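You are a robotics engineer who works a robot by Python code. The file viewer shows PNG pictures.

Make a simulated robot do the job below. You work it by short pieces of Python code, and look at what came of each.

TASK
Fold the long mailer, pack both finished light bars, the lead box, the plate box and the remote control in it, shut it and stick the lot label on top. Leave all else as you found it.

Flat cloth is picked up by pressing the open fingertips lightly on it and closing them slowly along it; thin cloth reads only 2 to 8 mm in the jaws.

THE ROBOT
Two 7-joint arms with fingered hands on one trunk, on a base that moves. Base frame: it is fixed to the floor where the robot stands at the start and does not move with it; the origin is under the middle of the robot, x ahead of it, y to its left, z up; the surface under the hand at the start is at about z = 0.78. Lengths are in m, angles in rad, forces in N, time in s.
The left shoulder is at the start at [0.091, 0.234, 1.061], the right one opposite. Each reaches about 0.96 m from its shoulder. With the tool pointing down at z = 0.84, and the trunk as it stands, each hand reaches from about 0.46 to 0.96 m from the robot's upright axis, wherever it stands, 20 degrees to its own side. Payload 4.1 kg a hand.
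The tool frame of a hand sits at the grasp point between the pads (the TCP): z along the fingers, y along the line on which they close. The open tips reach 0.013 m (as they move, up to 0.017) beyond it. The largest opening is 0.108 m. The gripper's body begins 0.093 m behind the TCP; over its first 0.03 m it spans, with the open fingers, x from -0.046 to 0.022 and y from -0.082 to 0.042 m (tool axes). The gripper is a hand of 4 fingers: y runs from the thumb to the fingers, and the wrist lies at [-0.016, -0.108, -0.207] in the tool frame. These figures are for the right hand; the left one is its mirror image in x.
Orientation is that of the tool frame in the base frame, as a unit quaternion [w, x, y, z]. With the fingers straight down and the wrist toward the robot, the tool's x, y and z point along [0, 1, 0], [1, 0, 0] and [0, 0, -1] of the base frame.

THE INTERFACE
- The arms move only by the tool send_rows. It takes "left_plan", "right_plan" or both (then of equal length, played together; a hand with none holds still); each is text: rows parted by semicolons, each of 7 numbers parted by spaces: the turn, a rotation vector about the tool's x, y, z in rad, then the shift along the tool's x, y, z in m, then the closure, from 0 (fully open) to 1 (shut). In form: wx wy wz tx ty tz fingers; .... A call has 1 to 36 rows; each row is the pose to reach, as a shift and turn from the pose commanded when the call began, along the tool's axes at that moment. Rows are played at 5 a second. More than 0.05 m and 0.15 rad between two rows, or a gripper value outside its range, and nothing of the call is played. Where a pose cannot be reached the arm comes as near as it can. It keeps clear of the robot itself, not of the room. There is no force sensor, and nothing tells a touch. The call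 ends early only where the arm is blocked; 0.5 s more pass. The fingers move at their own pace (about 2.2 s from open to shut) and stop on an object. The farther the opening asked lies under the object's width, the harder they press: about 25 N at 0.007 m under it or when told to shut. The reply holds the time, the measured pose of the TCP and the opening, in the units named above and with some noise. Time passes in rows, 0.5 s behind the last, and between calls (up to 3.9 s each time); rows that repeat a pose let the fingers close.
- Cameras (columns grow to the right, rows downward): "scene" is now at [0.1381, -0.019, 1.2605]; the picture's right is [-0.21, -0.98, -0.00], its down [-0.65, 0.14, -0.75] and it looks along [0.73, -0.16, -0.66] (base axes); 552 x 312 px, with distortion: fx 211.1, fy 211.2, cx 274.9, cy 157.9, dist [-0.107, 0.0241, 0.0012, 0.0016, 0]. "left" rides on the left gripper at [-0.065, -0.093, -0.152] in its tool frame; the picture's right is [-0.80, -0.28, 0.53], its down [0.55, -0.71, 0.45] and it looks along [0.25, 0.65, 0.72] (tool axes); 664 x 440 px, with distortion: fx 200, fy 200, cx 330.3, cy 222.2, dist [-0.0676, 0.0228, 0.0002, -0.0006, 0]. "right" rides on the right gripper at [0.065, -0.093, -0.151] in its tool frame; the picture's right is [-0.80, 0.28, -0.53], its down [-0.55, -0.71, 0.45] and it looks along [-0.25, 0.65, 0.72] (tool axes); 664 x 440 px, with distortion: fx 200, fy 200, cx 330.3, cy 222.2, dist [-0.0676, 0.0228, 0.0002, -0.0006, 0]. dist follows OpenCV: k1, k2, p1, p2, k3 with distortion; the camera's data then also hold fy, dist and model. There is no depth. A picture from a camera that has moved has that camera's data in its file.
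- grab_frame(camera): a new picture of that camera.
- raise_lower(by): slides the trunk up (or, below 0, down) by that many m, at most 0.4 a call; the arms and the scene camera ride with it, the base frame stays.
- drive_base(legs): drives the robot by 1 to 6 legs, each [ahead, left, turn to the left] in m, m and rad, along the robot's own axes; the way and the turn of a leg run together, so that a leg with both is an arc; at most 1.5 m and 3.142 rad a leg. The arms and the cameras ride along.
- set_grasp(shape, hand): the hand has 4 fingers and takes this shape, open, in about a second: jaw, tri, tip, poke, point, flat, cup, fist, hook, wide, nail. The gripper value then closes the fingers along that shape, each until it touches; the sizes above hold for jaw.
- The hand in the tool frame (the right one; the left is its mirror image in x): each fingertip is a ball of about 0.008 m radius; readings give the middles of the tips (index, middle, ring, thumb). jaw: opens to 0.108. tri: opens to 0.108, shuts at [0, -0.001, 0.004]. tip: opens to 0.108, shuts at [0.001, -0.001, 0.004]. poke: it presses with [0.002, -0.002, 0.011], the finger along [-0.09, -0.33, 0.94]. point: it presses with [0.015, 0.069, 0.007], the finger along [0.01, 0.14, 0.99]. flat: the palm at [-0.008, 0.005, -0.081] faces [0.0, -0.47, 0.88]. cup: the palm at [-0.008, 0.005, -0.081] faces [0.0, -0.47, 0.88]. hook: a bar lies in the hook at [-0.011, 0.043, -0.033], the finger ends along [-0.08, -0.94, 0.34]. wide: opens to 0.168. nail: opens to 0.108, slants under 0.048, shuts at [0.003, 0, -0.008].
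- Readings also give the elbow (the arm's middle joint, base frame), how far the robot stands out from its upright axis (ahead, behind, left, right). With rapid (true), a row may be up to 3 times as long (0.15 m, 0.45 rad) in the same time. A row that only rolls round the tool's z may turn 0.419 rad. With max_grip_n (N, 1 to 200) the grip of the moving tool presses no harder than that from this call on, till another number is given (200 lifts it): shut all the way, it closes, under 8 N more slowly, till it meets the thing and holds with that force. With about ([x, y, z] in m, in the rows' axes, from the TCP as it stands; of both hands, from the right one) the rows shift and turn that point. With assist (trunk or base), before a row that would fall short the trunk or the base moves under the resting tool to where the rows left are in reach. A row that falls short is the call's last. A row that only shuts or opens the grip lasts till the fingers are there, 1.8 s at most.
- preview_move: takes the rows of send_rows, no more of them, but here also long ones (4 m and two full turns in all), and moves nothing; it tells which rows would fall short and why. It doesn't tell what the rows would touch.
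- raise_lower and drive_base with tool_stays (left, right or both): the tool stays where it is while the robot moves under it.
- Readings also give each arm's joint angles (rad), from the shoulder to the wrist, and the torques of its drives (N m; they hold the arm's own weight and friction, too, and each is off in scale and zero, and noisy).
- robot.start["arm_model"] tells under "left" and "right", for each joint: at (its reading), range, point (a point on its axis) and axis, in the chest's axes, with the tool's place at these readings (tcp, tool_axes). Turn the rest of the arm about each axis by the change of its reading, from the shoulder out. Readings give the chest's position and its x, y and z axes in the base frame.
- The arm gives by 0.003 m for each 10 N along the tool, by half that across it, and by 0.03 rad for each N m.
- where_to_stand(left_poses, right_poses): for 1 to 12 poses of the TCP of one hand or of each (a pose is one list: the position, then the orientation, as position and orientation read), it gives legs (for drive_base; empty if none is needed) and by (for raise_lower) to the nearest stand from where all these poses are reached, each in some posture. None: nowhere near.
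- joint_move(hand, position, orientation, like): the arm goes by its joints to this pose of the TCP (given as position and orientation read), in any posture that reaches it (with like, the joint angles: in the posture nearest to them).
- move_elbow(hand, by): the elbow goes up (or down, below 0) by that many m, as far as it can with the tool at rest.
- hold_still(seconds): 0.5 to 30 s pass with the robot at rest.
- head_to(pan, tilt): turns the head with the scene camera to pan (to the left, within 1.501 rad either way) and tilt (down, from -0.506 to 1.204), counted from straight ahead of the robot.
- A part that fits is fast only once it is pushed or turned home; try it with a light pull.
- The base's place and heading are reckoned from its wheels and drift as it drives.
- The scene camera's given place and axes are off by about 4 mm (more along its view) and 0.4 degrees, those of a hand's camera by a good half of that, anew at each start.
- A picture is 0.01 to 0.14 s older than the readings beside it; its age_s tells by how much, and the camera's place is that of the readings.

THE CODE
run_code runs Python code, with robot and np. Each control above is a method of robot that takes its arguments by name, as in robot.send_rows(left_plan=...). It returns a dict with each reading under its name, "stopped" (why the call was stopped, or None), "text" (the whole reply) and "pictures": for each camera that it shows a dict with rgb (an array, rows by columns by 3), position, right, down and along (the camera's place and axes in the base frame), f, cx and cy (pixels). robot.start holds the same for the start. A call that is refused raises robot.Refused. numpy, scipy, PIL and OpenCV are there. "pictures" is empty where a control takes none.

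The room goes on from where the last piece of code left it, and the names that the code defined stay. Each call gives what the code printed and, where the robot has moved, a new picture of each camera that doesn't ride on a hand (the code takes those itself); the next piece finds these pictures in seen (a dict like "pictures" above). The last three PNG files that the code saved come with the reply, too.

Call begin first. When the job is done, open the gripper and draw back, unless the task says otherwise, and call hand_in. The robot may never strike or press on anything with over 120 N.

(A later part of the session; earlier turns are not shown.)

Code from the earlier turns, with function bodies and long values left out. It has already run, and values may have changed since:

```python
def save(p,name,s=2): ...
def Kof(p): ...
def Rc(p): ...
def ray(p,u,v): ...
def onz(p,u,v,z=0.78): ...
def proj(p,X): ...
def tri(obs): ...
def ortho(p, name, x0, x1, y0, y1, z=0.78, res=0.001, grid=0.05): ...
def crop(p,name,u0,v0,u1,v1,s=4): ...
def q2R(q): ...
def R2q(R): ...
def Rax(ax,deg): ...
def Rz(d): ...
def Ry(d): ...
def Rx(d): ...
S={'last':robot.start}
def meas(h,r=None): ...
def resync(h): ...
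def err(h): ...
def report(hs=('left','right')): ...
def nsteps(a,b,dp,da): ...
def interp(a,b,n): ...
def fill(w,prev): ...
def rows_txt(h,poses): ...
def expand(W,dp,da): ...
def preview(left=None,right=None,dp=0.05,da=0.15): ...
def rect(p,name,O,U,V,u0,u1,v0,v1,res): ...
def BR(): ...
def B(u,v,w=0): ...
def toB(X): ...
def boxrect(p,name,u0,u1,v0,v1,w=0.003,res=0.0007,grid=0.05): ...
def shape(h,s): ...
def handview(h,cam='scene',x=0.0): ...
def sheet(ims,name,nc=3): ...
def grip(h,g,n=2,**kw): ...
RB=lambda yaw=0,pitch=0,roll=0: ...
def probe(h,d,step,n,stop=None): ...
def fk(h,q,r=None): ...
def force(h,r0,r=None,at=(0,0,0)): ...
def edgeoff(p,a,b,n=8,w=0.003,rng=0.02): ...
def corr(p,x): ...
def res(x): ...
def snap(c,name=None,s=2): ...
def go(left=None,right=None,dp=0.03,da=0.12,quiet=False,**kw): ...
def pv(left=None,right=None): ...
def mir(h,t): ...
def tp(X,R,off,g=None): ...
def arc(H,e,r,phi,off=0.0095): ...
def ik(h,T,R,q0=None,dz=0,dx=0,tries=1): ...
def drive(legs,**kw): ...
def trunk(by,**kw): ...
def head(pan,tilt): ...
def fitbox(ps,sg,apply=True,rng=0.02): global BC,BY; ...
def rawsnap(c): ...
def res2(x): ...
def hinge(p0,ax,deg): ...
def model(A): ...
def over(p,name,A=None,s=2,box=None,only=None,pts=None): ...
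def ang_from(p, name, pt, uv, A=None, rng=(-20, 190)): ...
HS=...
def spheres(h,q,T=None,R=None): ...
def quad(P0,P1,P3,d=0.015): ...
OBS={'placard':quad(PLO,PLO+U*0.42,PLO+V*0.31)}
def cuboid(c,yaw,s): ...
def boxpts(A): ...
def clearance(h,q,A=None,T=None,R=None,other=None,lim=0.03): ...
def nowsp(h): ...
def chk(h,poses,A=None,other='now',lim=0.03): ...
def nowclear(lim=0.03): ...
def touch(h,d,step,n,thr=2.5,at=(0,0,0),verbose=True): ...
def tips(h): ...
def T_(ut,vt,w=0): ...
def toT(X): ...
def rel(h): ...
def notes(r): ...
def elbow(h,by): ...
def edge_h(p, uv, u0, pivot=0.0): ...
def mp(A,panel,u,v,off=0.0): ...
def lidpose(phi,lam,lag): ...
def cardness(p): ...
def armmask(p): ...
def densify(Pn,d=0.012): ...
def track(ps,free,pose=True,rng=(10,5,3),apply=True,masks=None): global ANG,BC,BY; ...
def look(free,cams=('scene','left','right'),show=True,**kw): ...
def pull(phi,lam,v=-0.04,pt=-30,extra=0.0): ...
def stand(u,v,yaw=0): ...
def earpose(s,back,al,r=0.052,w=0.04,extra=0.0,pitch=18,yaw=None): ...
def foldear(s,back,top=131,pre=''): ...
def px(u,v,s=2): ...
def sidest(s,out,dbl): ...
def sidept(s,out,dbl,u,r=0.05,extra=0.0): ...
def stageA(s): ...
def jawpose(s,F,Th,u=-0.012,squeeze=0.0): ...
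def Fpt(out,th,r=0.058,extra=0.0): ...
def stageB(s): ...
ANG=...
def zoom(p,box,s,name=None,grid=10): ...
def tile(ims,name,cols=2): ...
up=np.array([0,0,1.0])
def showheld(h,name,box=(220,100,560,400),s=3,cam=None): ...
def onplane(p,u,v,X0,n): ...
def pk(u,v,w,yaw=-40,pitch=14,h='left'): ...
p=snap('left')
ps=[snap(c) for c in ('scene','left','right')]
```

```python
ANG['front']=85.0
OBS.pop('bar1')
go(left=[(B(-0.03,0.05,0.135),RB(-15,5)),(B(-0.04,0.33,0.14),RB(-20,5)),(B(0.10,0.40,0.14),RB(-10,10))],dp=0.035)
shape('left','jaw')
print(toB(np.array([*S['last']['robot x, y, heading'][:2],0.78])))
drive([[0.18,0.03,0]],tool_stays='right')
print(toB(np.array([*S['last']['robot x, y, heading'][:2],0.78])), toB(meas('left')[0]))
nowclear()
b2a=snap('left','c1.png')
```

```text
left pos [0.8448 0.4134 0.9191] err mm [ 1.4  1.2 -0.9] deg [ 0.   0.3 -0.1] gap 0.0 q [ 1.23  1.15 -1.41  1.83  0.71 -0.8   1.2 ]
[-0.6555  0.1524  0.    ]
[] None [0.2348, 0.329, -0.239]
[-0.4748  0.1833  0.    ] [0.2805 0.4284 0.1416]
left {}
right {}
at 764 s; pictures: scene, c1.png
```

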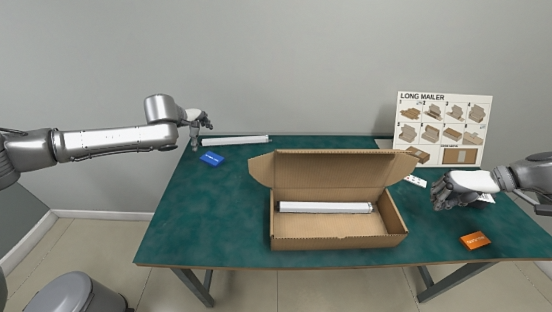

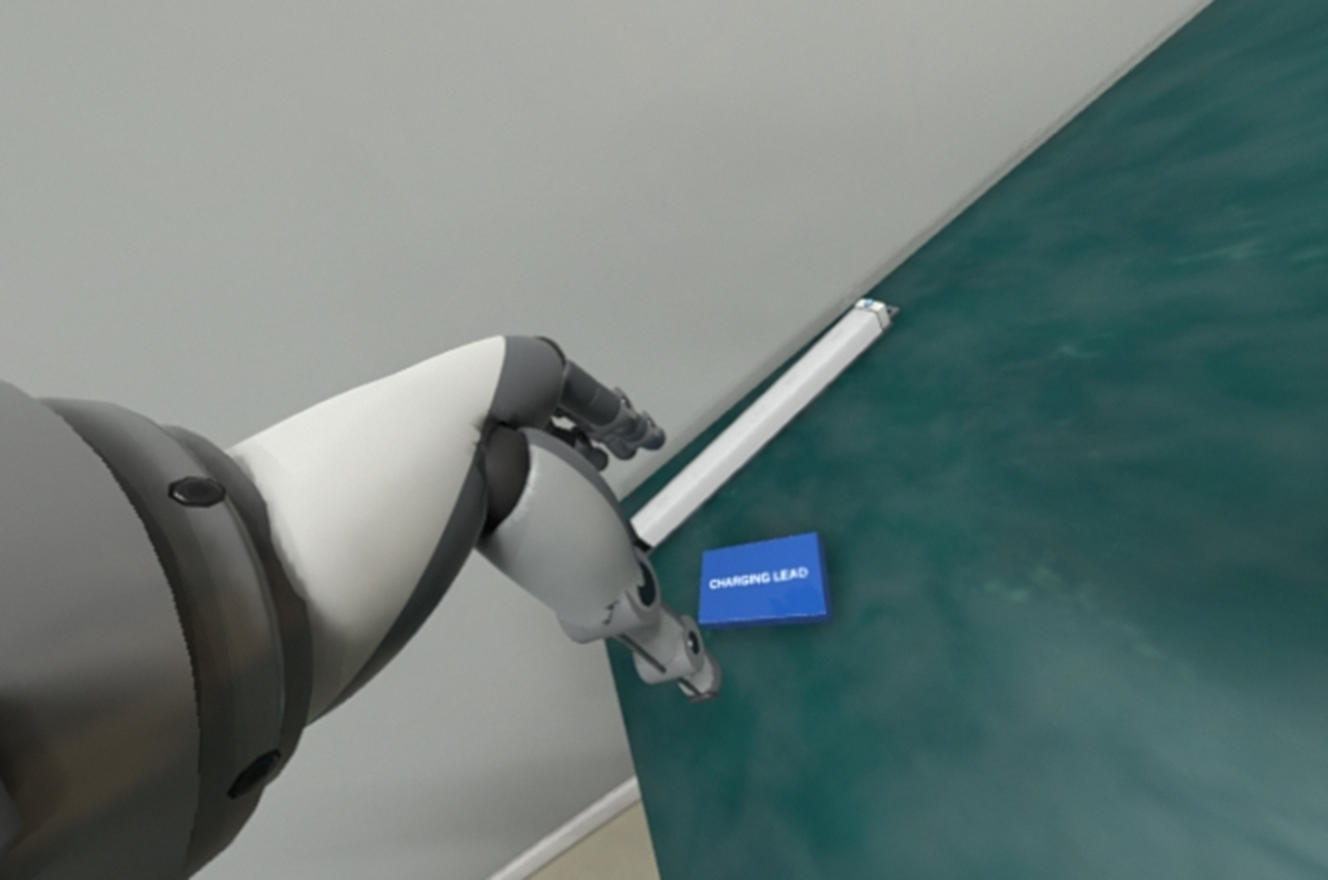

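```python
v2=[(B(0.33,0.52,0.11),RB(-35,0),1.0),(B(0.33,0.34,0.11),RB(0,0),1.0)]
chk('left',v2); pv(left=v2)
go(left=v2[:1]); go(left=[(None,)]*2,quiet=True); b2b=snap('left','c1.png')
go(left=v2[1:]); go(left=[(None,)]*2,quiet=True); b2c=snap('left','c2.png')
sc=snap('scene')
```

```text
0 ikerr 0.0 margin 1.18 [ 1.2  1.  -1.2  1.2  1.7 -0.8 -0.2] {}
1 ikerr 0.0 margin 0.95 [ 1.3  0.8 -1.4  1.5  0.9 -1.1  1.2] {}
3 rows: ['every row is in reach']
left pos [1.0931 0.4771 0.8883] err mm [-1.2 -0.9 -1.7] deg [0.  0.  0.1] gap 0.0697 q [ 1.34  1.05 -1.45  1.26  1.81 -0.7  -0.2 ]
left pos [1.054  0.3021 0.8861] err mm [-0.3 -0.4 -3.9] deg [ 0.2 -0.1 -0.2] gap 0.0002 q [ 1.46  0.82 -1.65  1.51  0.97 -0.91  1.32]
at 770 s; pictures: scene, c1.png, c2.png
```

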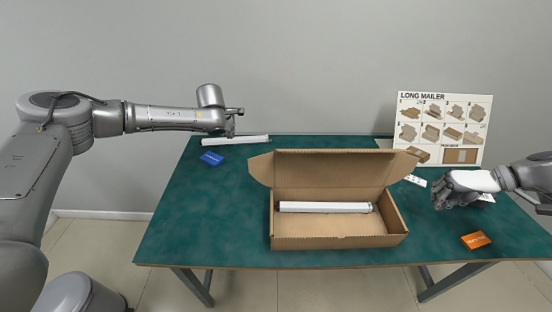

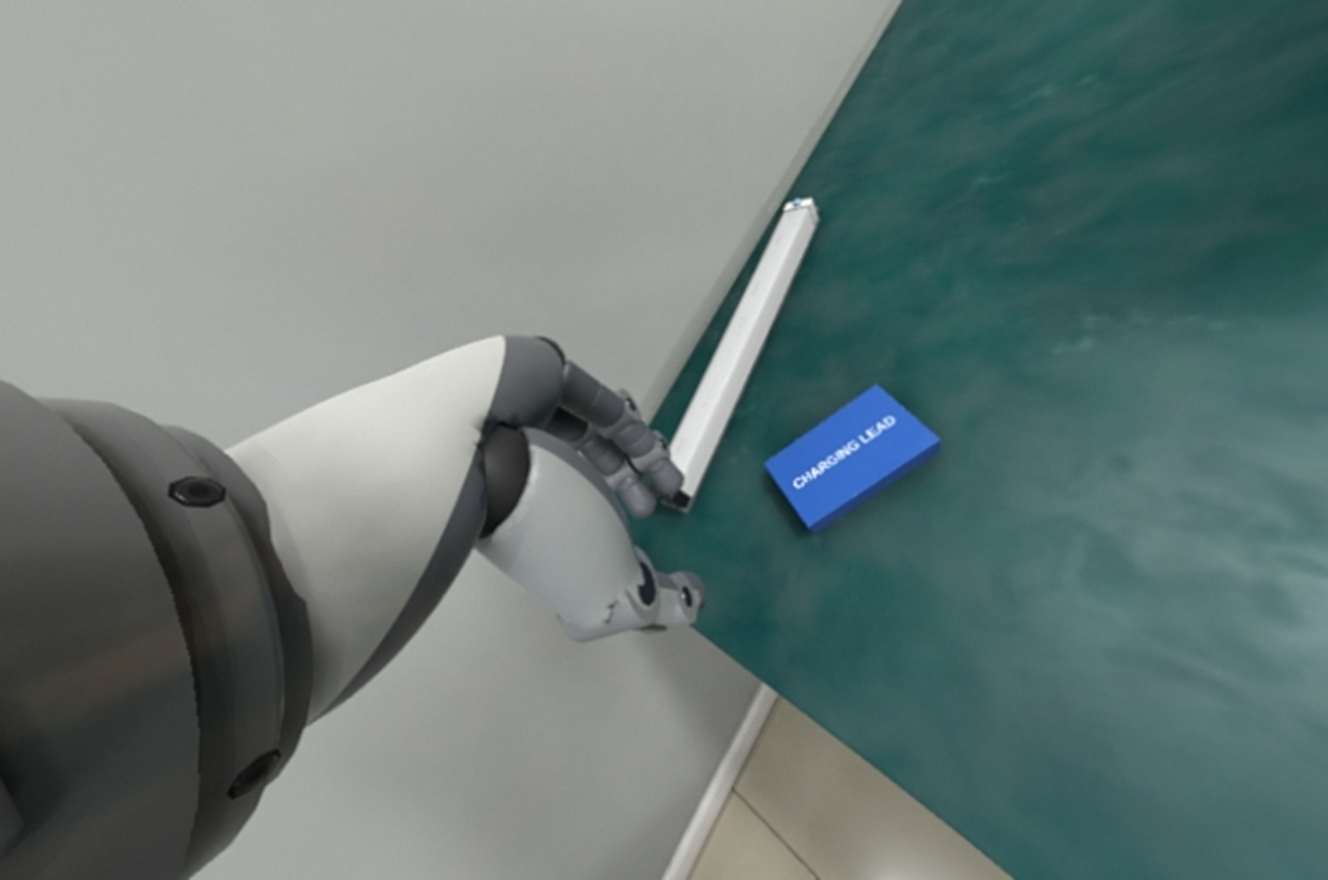

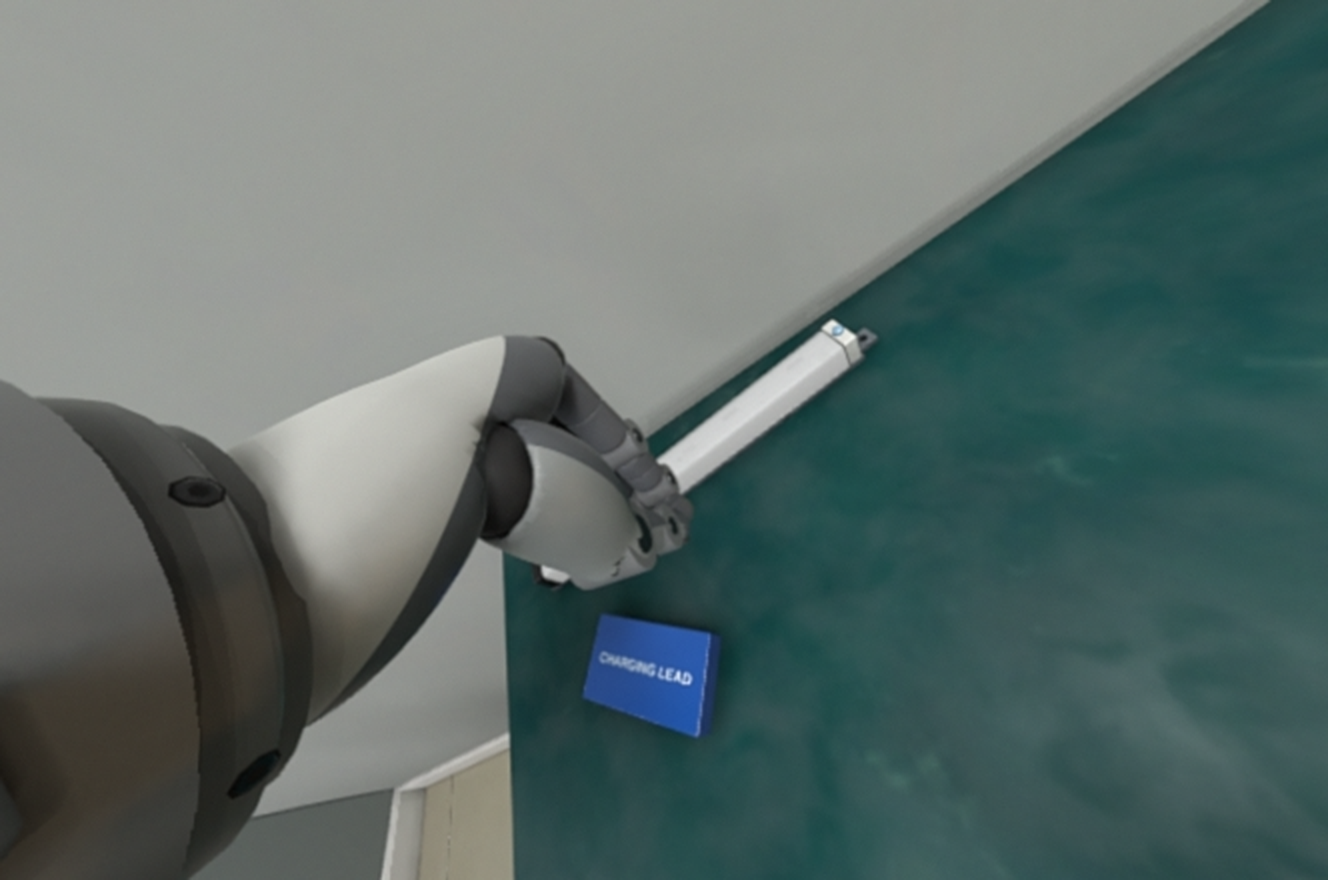

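```python
tile([zoom(b2c,(400,150,450,190),11),zoom(b2c,(255,270,305,310),11),zoom(b2b,(380,88,430,128),11),zoom(b2b,(318,225,368,265),11),zoom(b2a,(415,138,465,178),11),zoom(b2a,(300,245,350,285),11)],'c1.png')
tile([zoom(b2a,(340,255,430,325),6),zoom(b2b,(375,185,475,275),6),zoom(b2c,(282,298,372,378),6)],'c2.png')
```

```text
at 770 s; pictures: c1.png, c2.png
```

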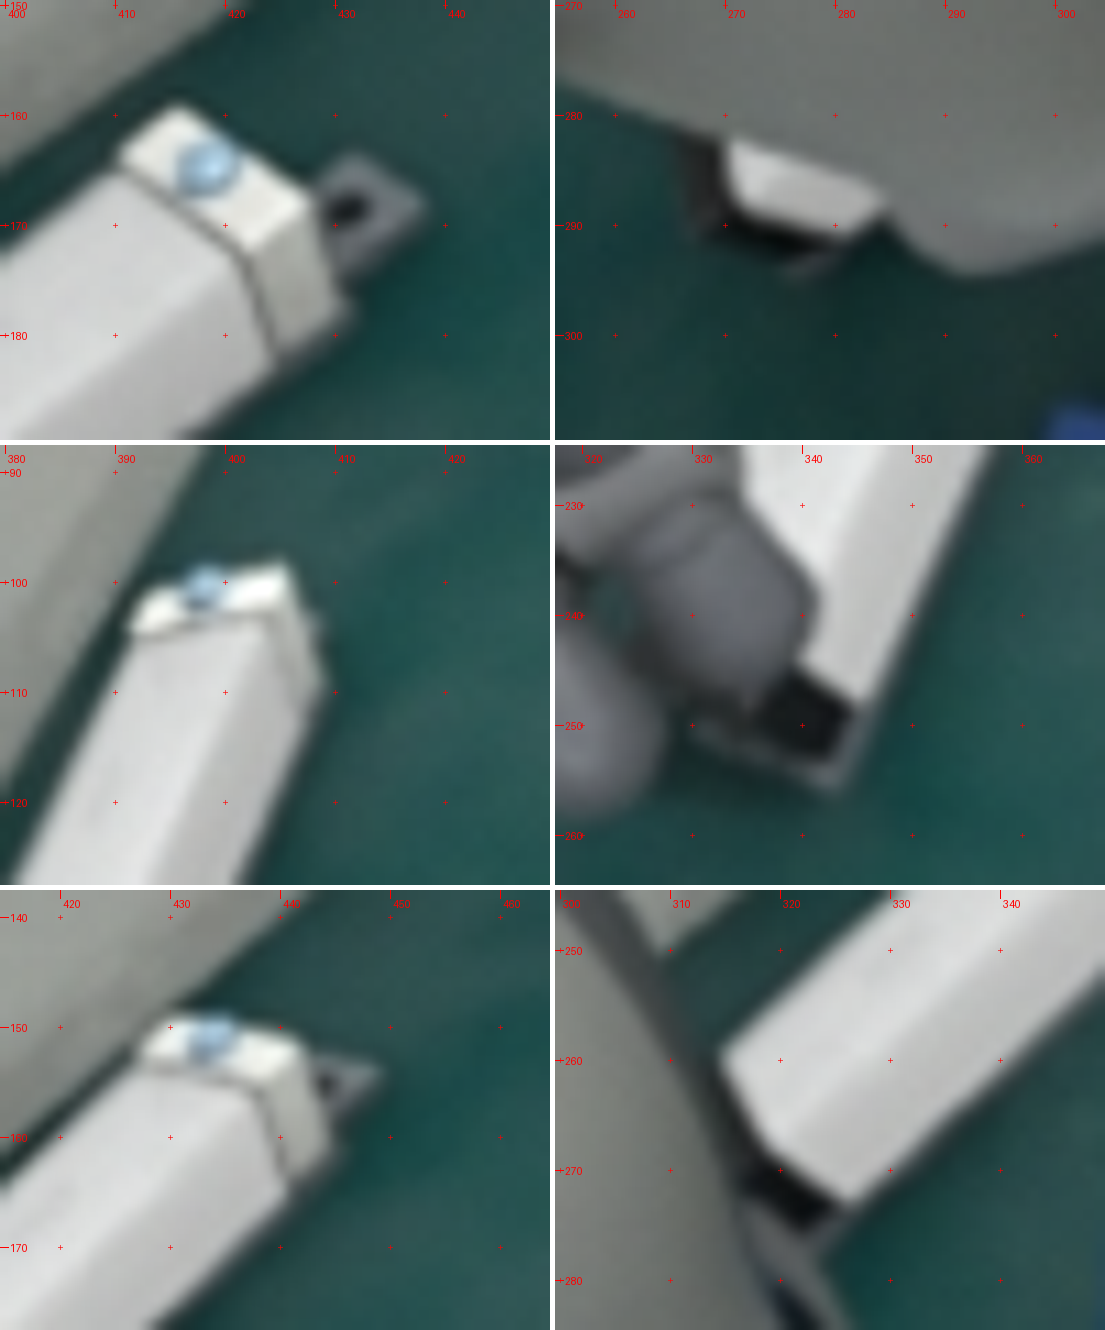

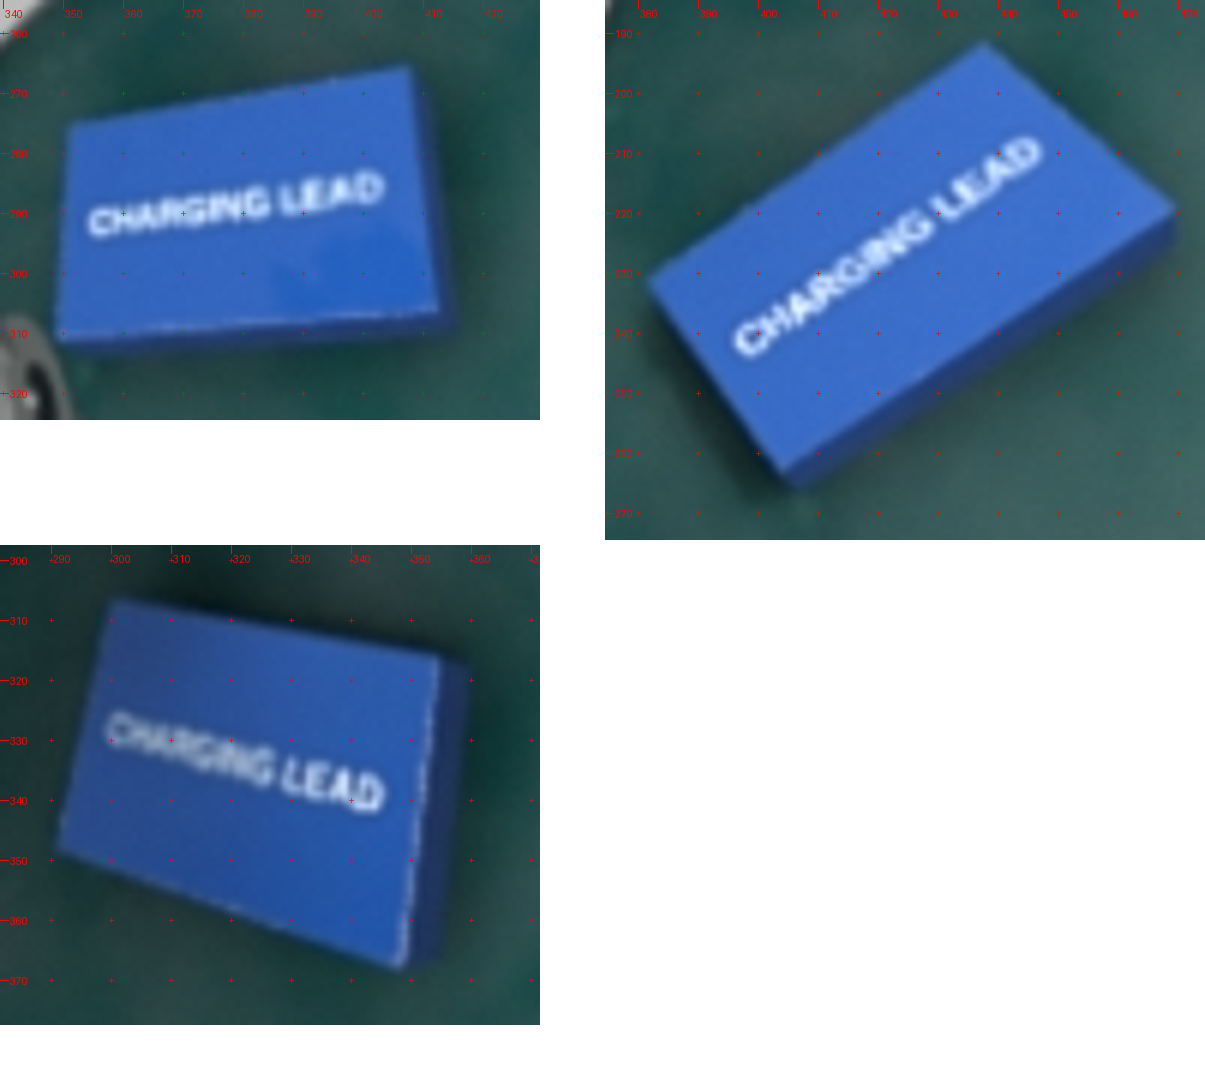

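```python
def T3(*obs):
    X=tri(list(obs)); return X[0] if isinstance(X,tuple) else X
Q2={'capTopF':T3((b2c,415.7,158.7),(b2b,393,100.5),(b2a,429.5,149)),
'capTopN':T3((b2c,428,167.8),(b2b,405.3,98),(b2a,441.8,151.2)),
'capBotN':T3((b2c,432,177.5),(b2b,409.5,109.5),(b2a,446,161.5)),
'tabN':T3((b2c,438.7,168.2),(b2a,449.5,154)),
'whiteBotN':T3((b2c,281,291.3),(b2b,345.3,248.3),(b2a,326.5,273)),
'endBotN':T3((b2c,276.5,295.5),(b2b,343,256.5))}
for k,X in Q2.items(): print(k,np.round(toB(X)*1000,1))
BL=[T3((b2a,350.7,275.3),(b2b,381.3,231.3),(b2c,299.8,306)),T3((b2a,407.7,265.3),(b2b,437.3,191),(b2c,354.7,315.7)),T3((b2a,412.5,306.5),(b2b,469.8,218.8),(b2c,348.3,368.2)),T3((b2a,348.5,311.3),(b2b,403.5,263),(b2c,290.7,348.3))]
for X in BL: print('blue',np.round(toB(X)*1000,1))
print([round(np.linalg.norm(BL[i]-BL[(i+1)%4]),4) for i in range(4)])
print('bot',np.round(toB(T3((b2a,416,311),(b2b,469.5,226),(b2c,354.5,366)))*1000,1))
for a in ((420.5,150),(400,166),(600,22)): print('edge',np.round(toB(onz(b2c,*a,0.78))*1000,1))
print('skirt',np.round(toB(onz(b2b,350,440-5,0.0))*1000),np.round(toB(onz(b2b,386,352,0.0))*1000),np.round(toB(onz(b2c,254,375,0.0))*1000))
```

```text
capTopF [450.8 197.9  29.8]
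capTopN [425.8 194.9  28.7]
capBotN [427.4 192.1   1.5]
tabN [436.  175.7   2.2]
whiteBotN [400.6 491.3   4.9]
endBotN [398.8 504.5   2.3]
blue [353.2 449.8  16.6]
blue [306.1 372.7  16.6]
blue [258.9 401.6  16.7]
blue [305.8 478.4  16.7]
[np.float64(0.0903), np.float64(0.0554), np.float64(0.09), np.float64(0.0554)]
bot [259.6 402.5  -1.2]
edge [489.6 171.2   0. ]
edge [486.6 212.    0. ]
edge [490.9 -83.2   0. ]
skirt [ 468. 1123. -780.] [ 485.  755. -780.] [ 484. 1487. -780.]
at 770 s; pictures: none, as the robot has not moved
```

```python
G2=B(0.426,0.341,0); Rg2=RB(5.1,0)
path=[(G2+0.09*up-0.01*BR()[:,0],Rg2,0.58),(G2+0.045*up,Rg2,0.58),(G2+0.02*up,Rg2,0.58)]
OBS2=OBS.pop('bar2')
chk('left',path); pv(left=path)
go(left=path[:1]); go(left=path[1:2]*3,dp=0.012)
print(np.round(tips('left')*1000,1))
p=snap('left'); over(p,'left.png',pts=list(Q2.values()))
```

```text
0 ikerr 0.0 margin 0.89 [ 1.4  0.5 -1.4  0.9  1.  -0.9  1. ] {}
1 ikerr 0.0 margin 0.67 [ 1.3  0.4 -1.2  0.7  0.9 -0.9  0.9] {'wall': ('knuckle', 22)}
2 ikerr 0.0 margin 0.58 [ 1.3  0.3 -1.2  0.6  0.9 -0.8  0.8] {'wall': ('knuckle', 22)}
3 rows: ['every row is in reach']
left pos [1.1377 0.2838 0.8691] err mm [-0.6 -0.5 -0.9] deg [ 0.   0.2 -0.2] gap 0.03 q [ 1.46  0.56 -1.64  0.97  1.18 -0.83  1.08]
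left pos [1.1466 0.2816 0.8233] err mm [-1.5 -0.5 -1.7] deg [ 0.1 -0.1  0.2] gap 0.0449 q [ 1.39  0.46 -1.64  0.81  1.17 -0.77  1.04]
[[454.5 335.   39.4]
 [453.5 352.5  39.1]
 [453.2 371.4  41.9]
 [393.2 339.8  39.8]]
at 774 s; pictures: scene, left.png
```

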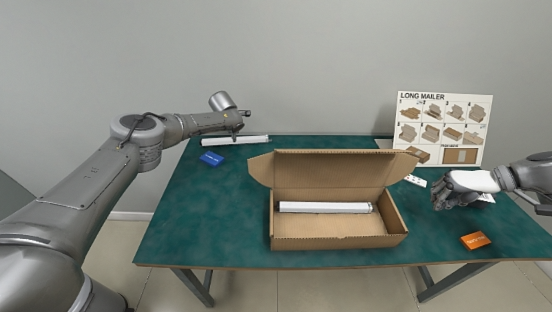

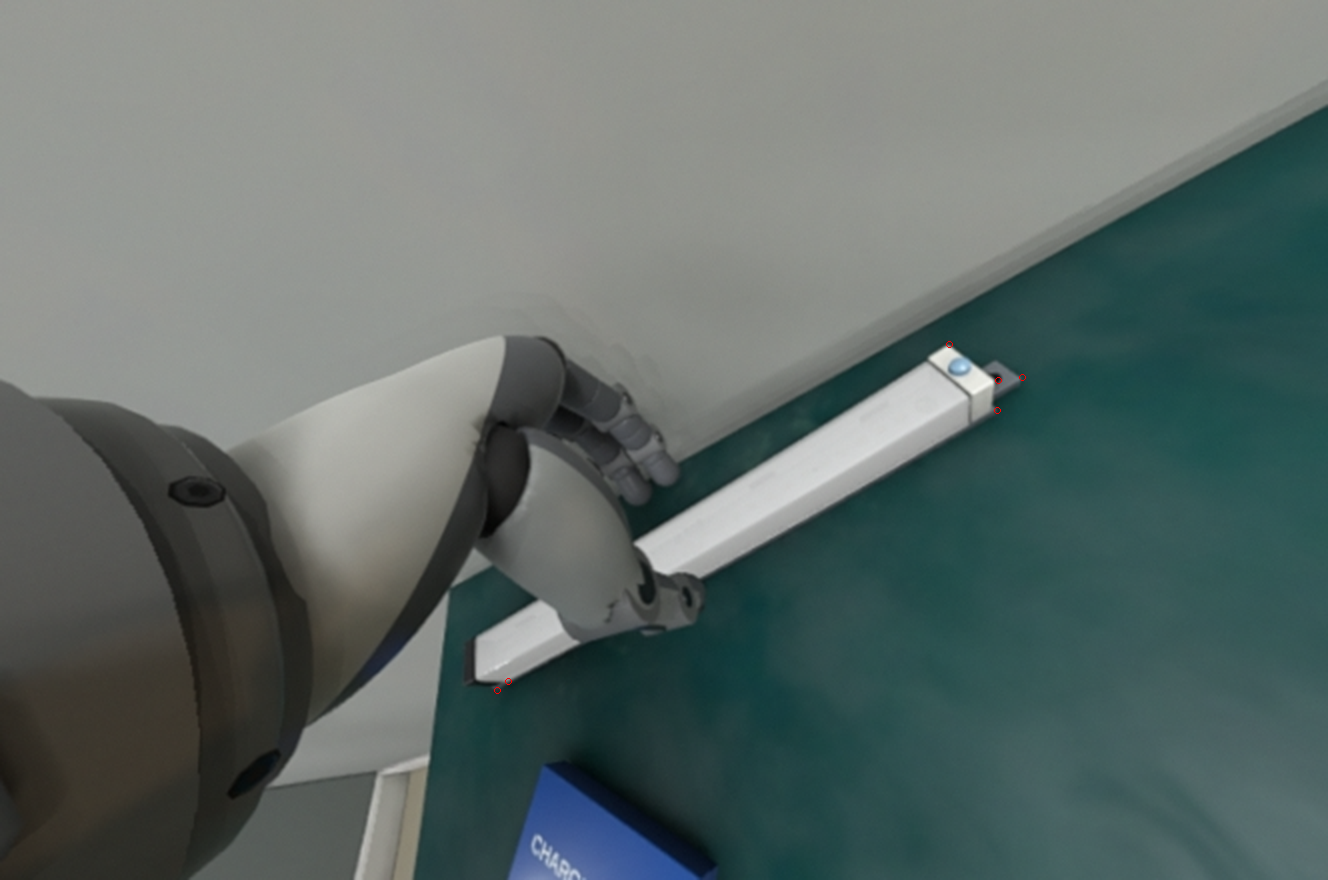

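```python
go(left=[(G2+0.020*up+0.001*BR()[:,0],)]*2,dp=0.008)
grip('left',1.0,max_grip_n=20)
go(left=[(None,)]*3)
T0,R0=meas('left')[:2]; print(np.round(toB(T0)*1000,1))
held={k:R0.T@(X-T0) for k,X in Q2.items()}
go(left=[(G2+0.05*up-0.004*BR()[:,0],)]*2,dp=0.008)
go(left=[(B(0.38,0.37,0.11),RB(0,0))]*2,dp=0.02)
p=showheld('left','c1.png',box=(200,100,560,400))
```

```text
left pos [1.1486 0.282  0.7987] err mm [-0.4  0.1 -1.3] deg [-0.  -0.2  0.2] gap 0.0449 q [ 1.36  0.41 -1.63  0.72  1.17 -0.73  1.  ]
left pos [1.1484 0.2819 0.7985] err mm [-0.6  0.  -1.5] deg [-0.  -0.2  0.2] gap 0.0189 q [ 1.36  0.41 -1.63  0.72  1.17 -0.73  1.  ]
[426.4 340.9  18.5]
left pos [1.1441 0.2836 0.8283] err mm [-0.1  0.6 -1.7] deg [-0.  -0.2  0.2] gap 0.0198 q [ 1.4   0.49 -1.64  0.85  1.15 -0.77  1.07]
left pos [1.1083 0.3203 0.8874] err mm [-1.4 -0.3 -2.6] deg [ 0.1 -0.2  0.1] gap 0.0186 q [ 1.46  0.75 -1.64  1.27  1.1  -0.83  1.13]
at 782 s; pictures: scene, c1.png
```

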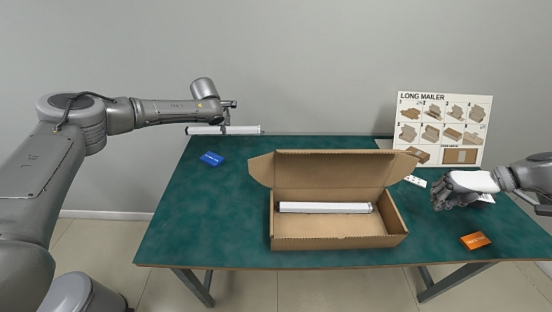

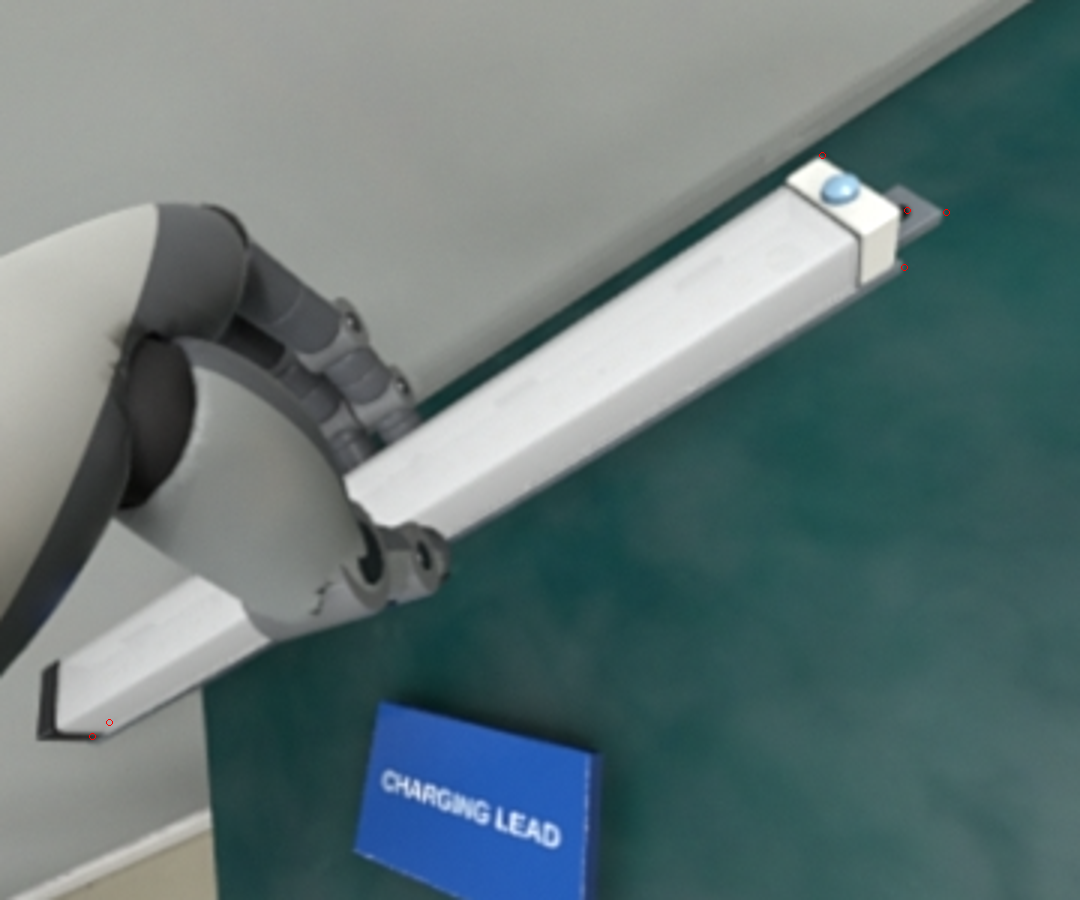

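```python
go(left=[(B(0.28,0.47,0.14),RB(-20,0))],dp=0.025)
drive([[-0.18,-0.03,0]],tool_stays='right')
print(toB(meas('left')[0]))
cp=[(B(0.02,0.44,0.14),RB(-30,0)),(B(-0.05,0.36,0.14),RB(-15,0)),(B(-0.05,0.15,0.135),RB(0,0)),(B(-0.02,0,0.125),RB(0,0)),(B(-0.005,0,0.115),RB(0,0))]
pv(left=cp)
go(left=cp,dp=0.025,da=0.09)
go(left=[(None,)]*2)
ps=look(['back','lid','tuck'],show=False)
T,R=meas('left')[:2]; X=[T+R@x for x in held.values()]
print([np.round(toB(x)*1000) for x in X])
over(ps[1],'left.png',pts=X)
```

```text
left pos [1.0339 0.4411 0.9178] err mm [-0.6  0.7 -2.2] deg [ 0.  -0.5  0.3] gap 0.0187 q [ 1.44  1.18 -1.65  1.7   1.23 -0.64  0.73]
[] None [0.0542, 0.3399, -0.236]
[0.1009 0.4437 0.1366]
6 rows: ['every row is in reach']
left pos [0.6529 0.046  0.8976] err mm [0.9 0.3 2.6] deg [ 0.1  0.2 -0. ] gap 0.02 q [ 1.55  0.3  -1.53  1.63  0.88 -1.4   1.78]
left pos [0.6527 0.046  0.8977] err mm [0.7 0.3 2.7] deg [-0.1  0.1  0.1] gap 0.02 q [ 1.55  0.3  -1.53  1.63  0.87 -1.4   1.79]
track n 410 mad 0.30 d [3.3 0.4 0. ] {'back': 86.2, 'lid': 0.6, 'tuck': 61.2}
[array([   4., -144.,  129.]), array([ -22., -145.,  128.]), array([ -20., -148.,  101.]), array([ -13., -165.,  102.]), array([-20., 152., 104.]), array([-20., 166., 101.])]
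at 796 s; pictures: scene, left.png
```

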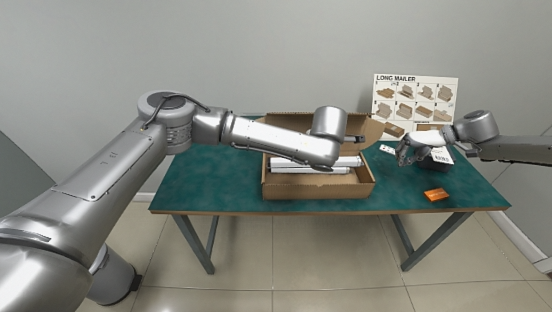

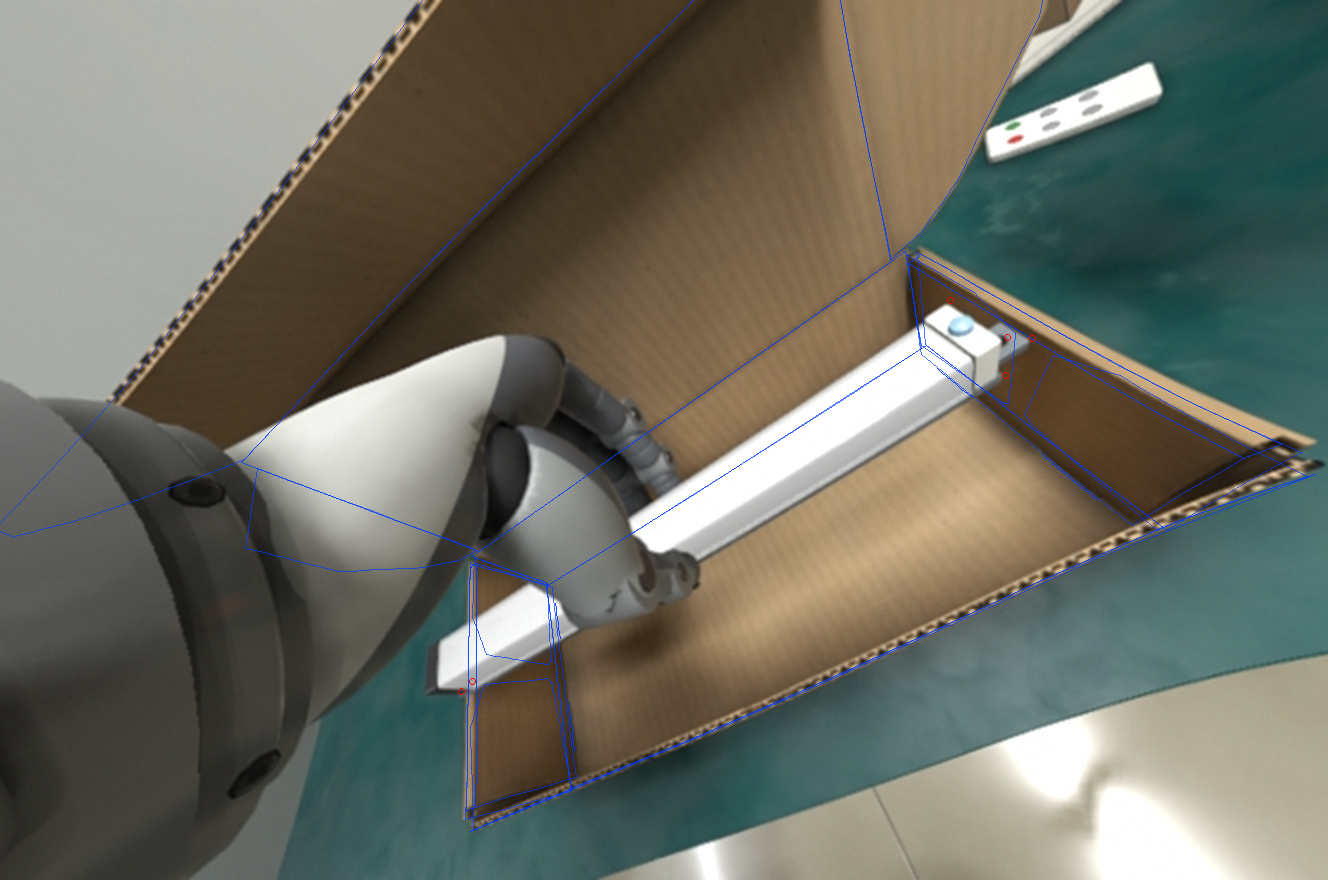

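```python
go(left=[(B(-0.003,0.002,0.085),),(B(-0.003,0.002,0.05),)],dp=0.01)
go(left=[(B(-0.003,0.002,0.031),)]*2,dp=0.006)
p=snap('left'); over(p,'c1.png')
for w in (0.026,0.023,0.021):
    go(left=[(B(-0.003,0.002,w),)]*2,dp=0.003)
    if err('left')[0][2]>0.0003: break
grip('left',0.73)
go(left=[(B(-0.003,0.002,0.06),),(B(-0.008,0.002,0.115),)],dp=0.012)
ps=[snap(c) for c in ('left','right')]
over(ps[0],'left.png')
tile([zoom(ps[0],(440,170,510,245),8),zoom(ps[0],(255,280,325,355),8)],'c2.png')
```

```text
left pos [0.6555 0.0465 0.8325] err mm [-2.2 -0.3  2.5] deg [-0.1  0.1  0.1] gap 0.02 q [ 1.48  0.26 -1.61  1.57  0.79 -1.34  1.82]
left pos [0.6562 0.0483 0.812 ] err mm [-1.5  1.5  1. ] deg [-0.1  0.1  0.1] gap 0.02 q [ 1.44  0.24 -1.62  1.54  0.76 -1.32  1.82]
left pos [0.6574 0.0476 0.8075] err mm [-0.3  0.8  1.5] deg [-0.1  0.1  0.1] gap 0.02 q [ 1.44  0.24 -1.63  1.53  0.76 -1.31  1.82]
left pos [0.6513 0.048  0.897 ] err mm [-1.5  0.1  2. ] deg [-0.1  0.1  0.1] gap 0.0289 q [ 1.54  0.3  -1.53  1.64  0.87 -1.41  1.79]
at 804 s; pictures: scene, c1.png, left.png, c2.png
```

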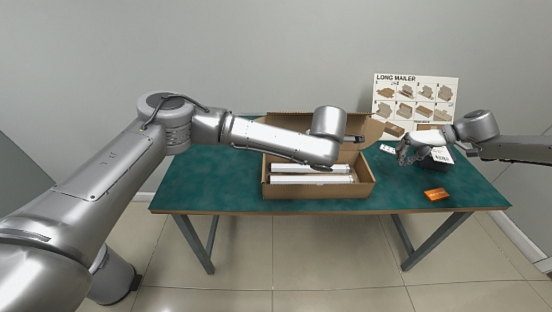

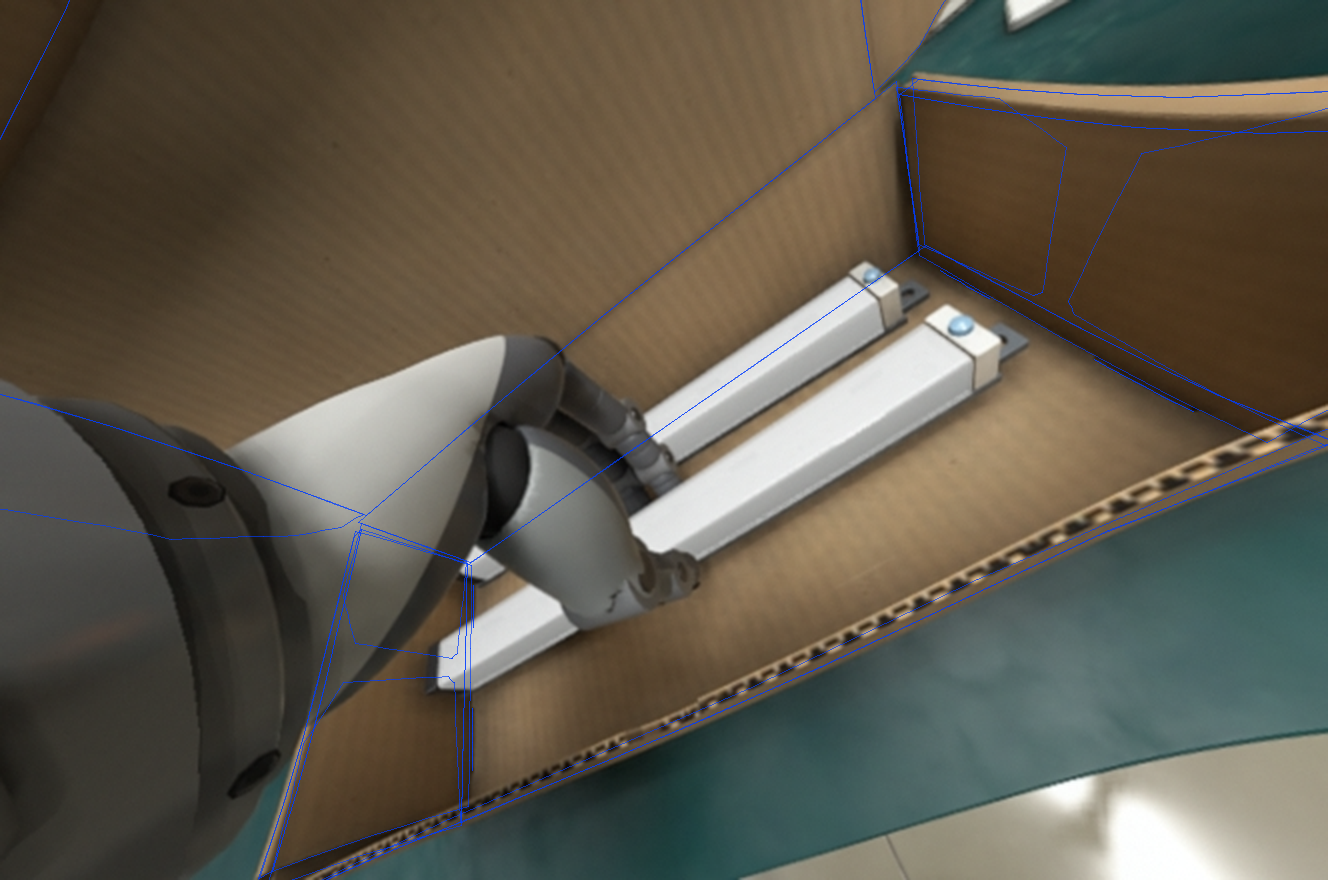

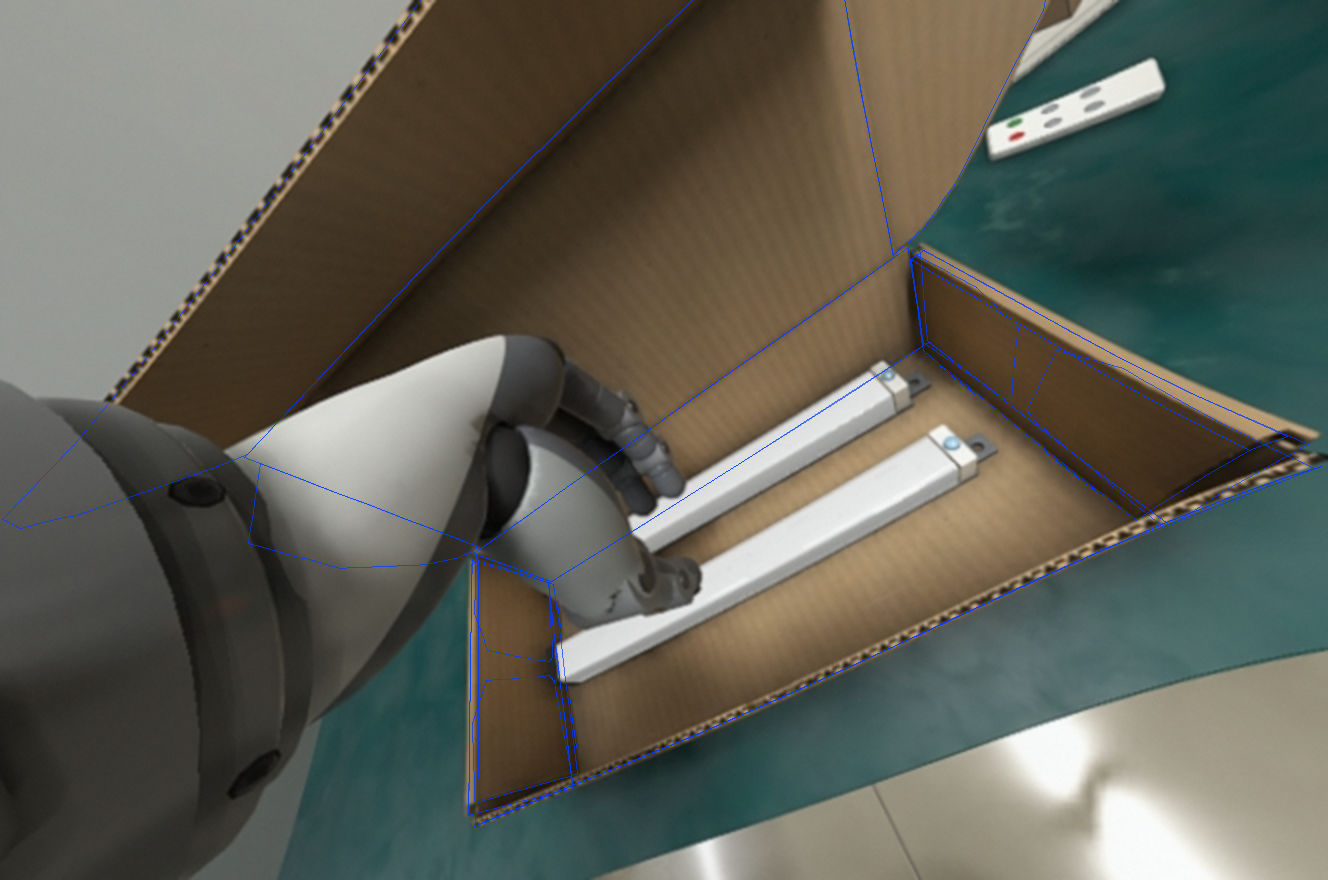

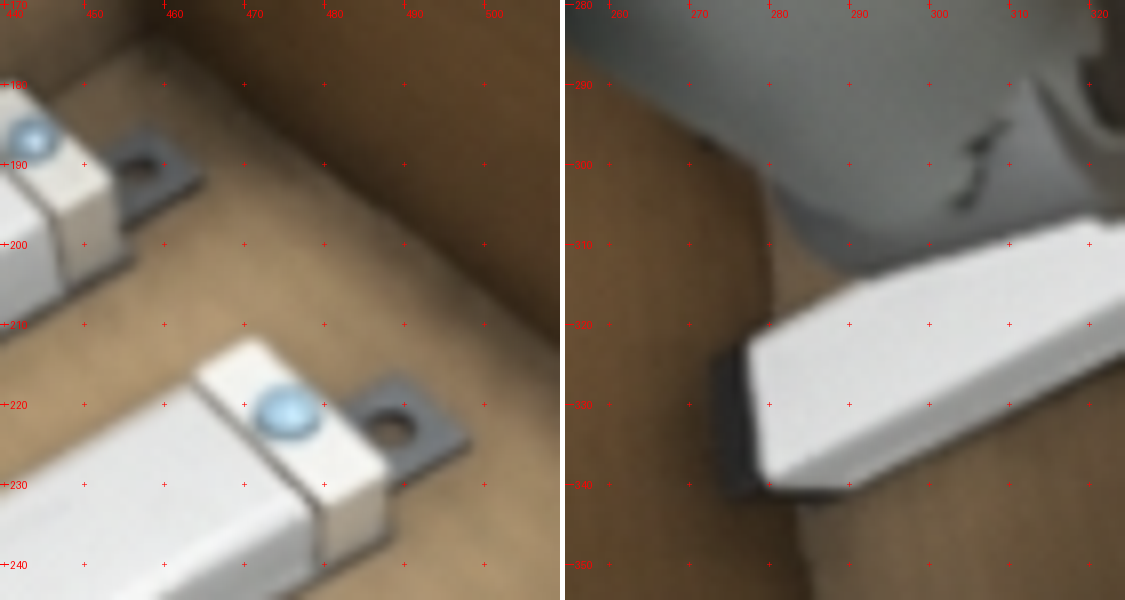

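```python
p=ps[0]
for nm,(a,b),w in [('A tab near',(465,191.5),0.007),('A cap bot',(456.3,202),0.003),('B tab far',(489.5,215.3),0.007),('B tab near',(498.5,224),0.007),('B cap bot',(488.8,236.5),0.003),('dark top n',(274.5,341),0.030),('dark top f',(272.3,324),0.030),('white bot',(291,340.5),0.004)]:
    print(nm,np.round(toB(onz(p,a,b,0.78+w))*1000,1))
HS0=list(HS)
HS.append(((0.003,-0.048,-0.055),0.012,'thMCP')); HS.append(((-0.012,0.036,-0.035),0.010,'PIP'))
for yaw,p0_,p1_ in ((-60,8,16),(-70,10,16),(-50,5,16)):
    pp=[pk(-0.030,0.009,0.016,yaw,p0_),pk(0.010,0.009,0.016,yaw,p1_)]
    print(yaw); chk('left',[pk(-0.035,0.009,0.11,yaw,p0_)]+pp,lim=0.04)
```

```text
A tab near [  44.9 -161.2    7. ]
A cap bot [  40.7 -145.3    3. ]
B tab far [   1.  -159.1    7. ]
B tab near [ -13.  -158.5    7. ]
B cap bot [ -18.5 -142.7    3. ]
dark top n [-15.3 167.5  30. ]
dark top f [  9.2 168.4  30. ]
white bot [-17.  159.3   4. ]
-60
0 ikerr 0.0 margin 0.72 [ 1.3  0.5 -1.4  1.8  0.9 -0.8  0.7] {}
1 ikerr 0.0 margin 0.81 [ 1.1  0.4 -1.3  1.7  0.8 -0.8  0.5] {'front': ('thMCP', 12)}
2 ikerr 0.0 margin 0.79 [ 1.   0.4 -1.2  1.6  0.7 -0.7  0.4] {'back': ('knuckle', 31), 'lid': ('knuckle', 24)}
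-70
0 ikerr 0.0 margin 0.76 [ 1.3  0.5 -1.3  1.8  1.1 -0.7  0.4] {'tuck': ('wrist', 35)}
1 ikerr 0.0 margin 0.83 [ 1.1  0.4 -1.2  1.6  1.  -0.7  0.2] {'front': ('thMCP', 20)}
2 ikerr 0.0 margin 0.79 [ 1.   0.4 -1.1  1.5  1.1 -0.7 -0. ] {'front': ('cam', 39), 'back': ('knuckle', 29), 'lid': ('knuckle', 23)}
-50
0 ikerr 0.0 margin 0.71 [ 1.3  0.5 -1.4  1.8  0.8 -1.   0.9] {}
1 ikerr 0.0 margin 0.79 [ 1.1  0.4 -1.3  1.7  0.6 -0.9  0.8] {'front': ('thMCP', 6)}
2 ikerr 0.0 margin 0.77 [ 1.   0.4 -1.2  1.6  0.5 -0.8  0.7] {'front': ('thMCP', 39), 'back': ('PIP', 34), 'lid': ('knuckle', 28)}
at 804 s; pictures: none, as the robot has not moved
```

```python
go(left=[(B(-0.03,0.01,0.125),RB(-62,8))],da=0.1)
shape('left','poke')
go(left=[pk(-0.033,0.014,0.10,-62,8),pk(-0.032,0.014,0.04,-62,8),pk(-0.031,0.014,0.016,-62,10)],dp=0.012)
go(left=[pk(-0.015,0.011,0.016,-62,14),pk(0.0,0.007,0.016,-62,16),pk(0.010,0.005,0.016,-62,16),pk(0.010,0.005,0.016,-62,16)],dp=0.004,da=0.03)
go(left=[pk(0.0,0.005,0.02,-62,14),pk(-0.01,0.005,0.06,-62,10),pk(-0.03,0.005,0.125,-55,8)],dp=0.012)
go(left=[(B(-0.05,0.10,0.13),RB(-25,0))])
ps=[snap(c) for c in ('scene','left','right')]
over(ps[1],'left.png'); over(ps[2],'right.png',s=5,box=(180,60,440,280))
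```

```text
left pos [0.633  0.0609 0.9073] err mm [-0.1  0.3  2.3] deg [-0.1  0.2  0. ] gap 0.0289 q [ 1.54  0.58 -1.63  1.79  0.94 -0.56  0.86]
left pos [0.6354 0.0668 0.8005] err mm [-0.2  0.4  1.4] deg [0.3 0.1 0.2] gap 0.0 q [ 1.28  0.5  -1.62  1.66  0.67 -0.5   0.86]
left pos [0.6742 0.0487 0.8009] err mm [ 0.7 -0.1  1.9] deg [-0.   0.  -0.1] gap 0.0 q [ 1.24  0.48 -1.58  1.52  0.64 -0.36  0.8 ]
left pos [0.6328 0.0591 0.9093] err mm [-1.6  1.5  1.2] deg [-0.1  0.  -0.1] gap 0.0 q [ 1.48  0.56 -1.58  1.81  0.81 -0.68  1.01]
left pos [0.6328 0.1528 0.9097] err mm [-0.8 -0.  -0.3] deg [ 0.1  0.2 -0.2] gap 0.0 q [ 1.45  0.66 -1.54  2.02  0.76 -1.16  1.46]
at 818 s; pictures: scene, left.png, right.png
```

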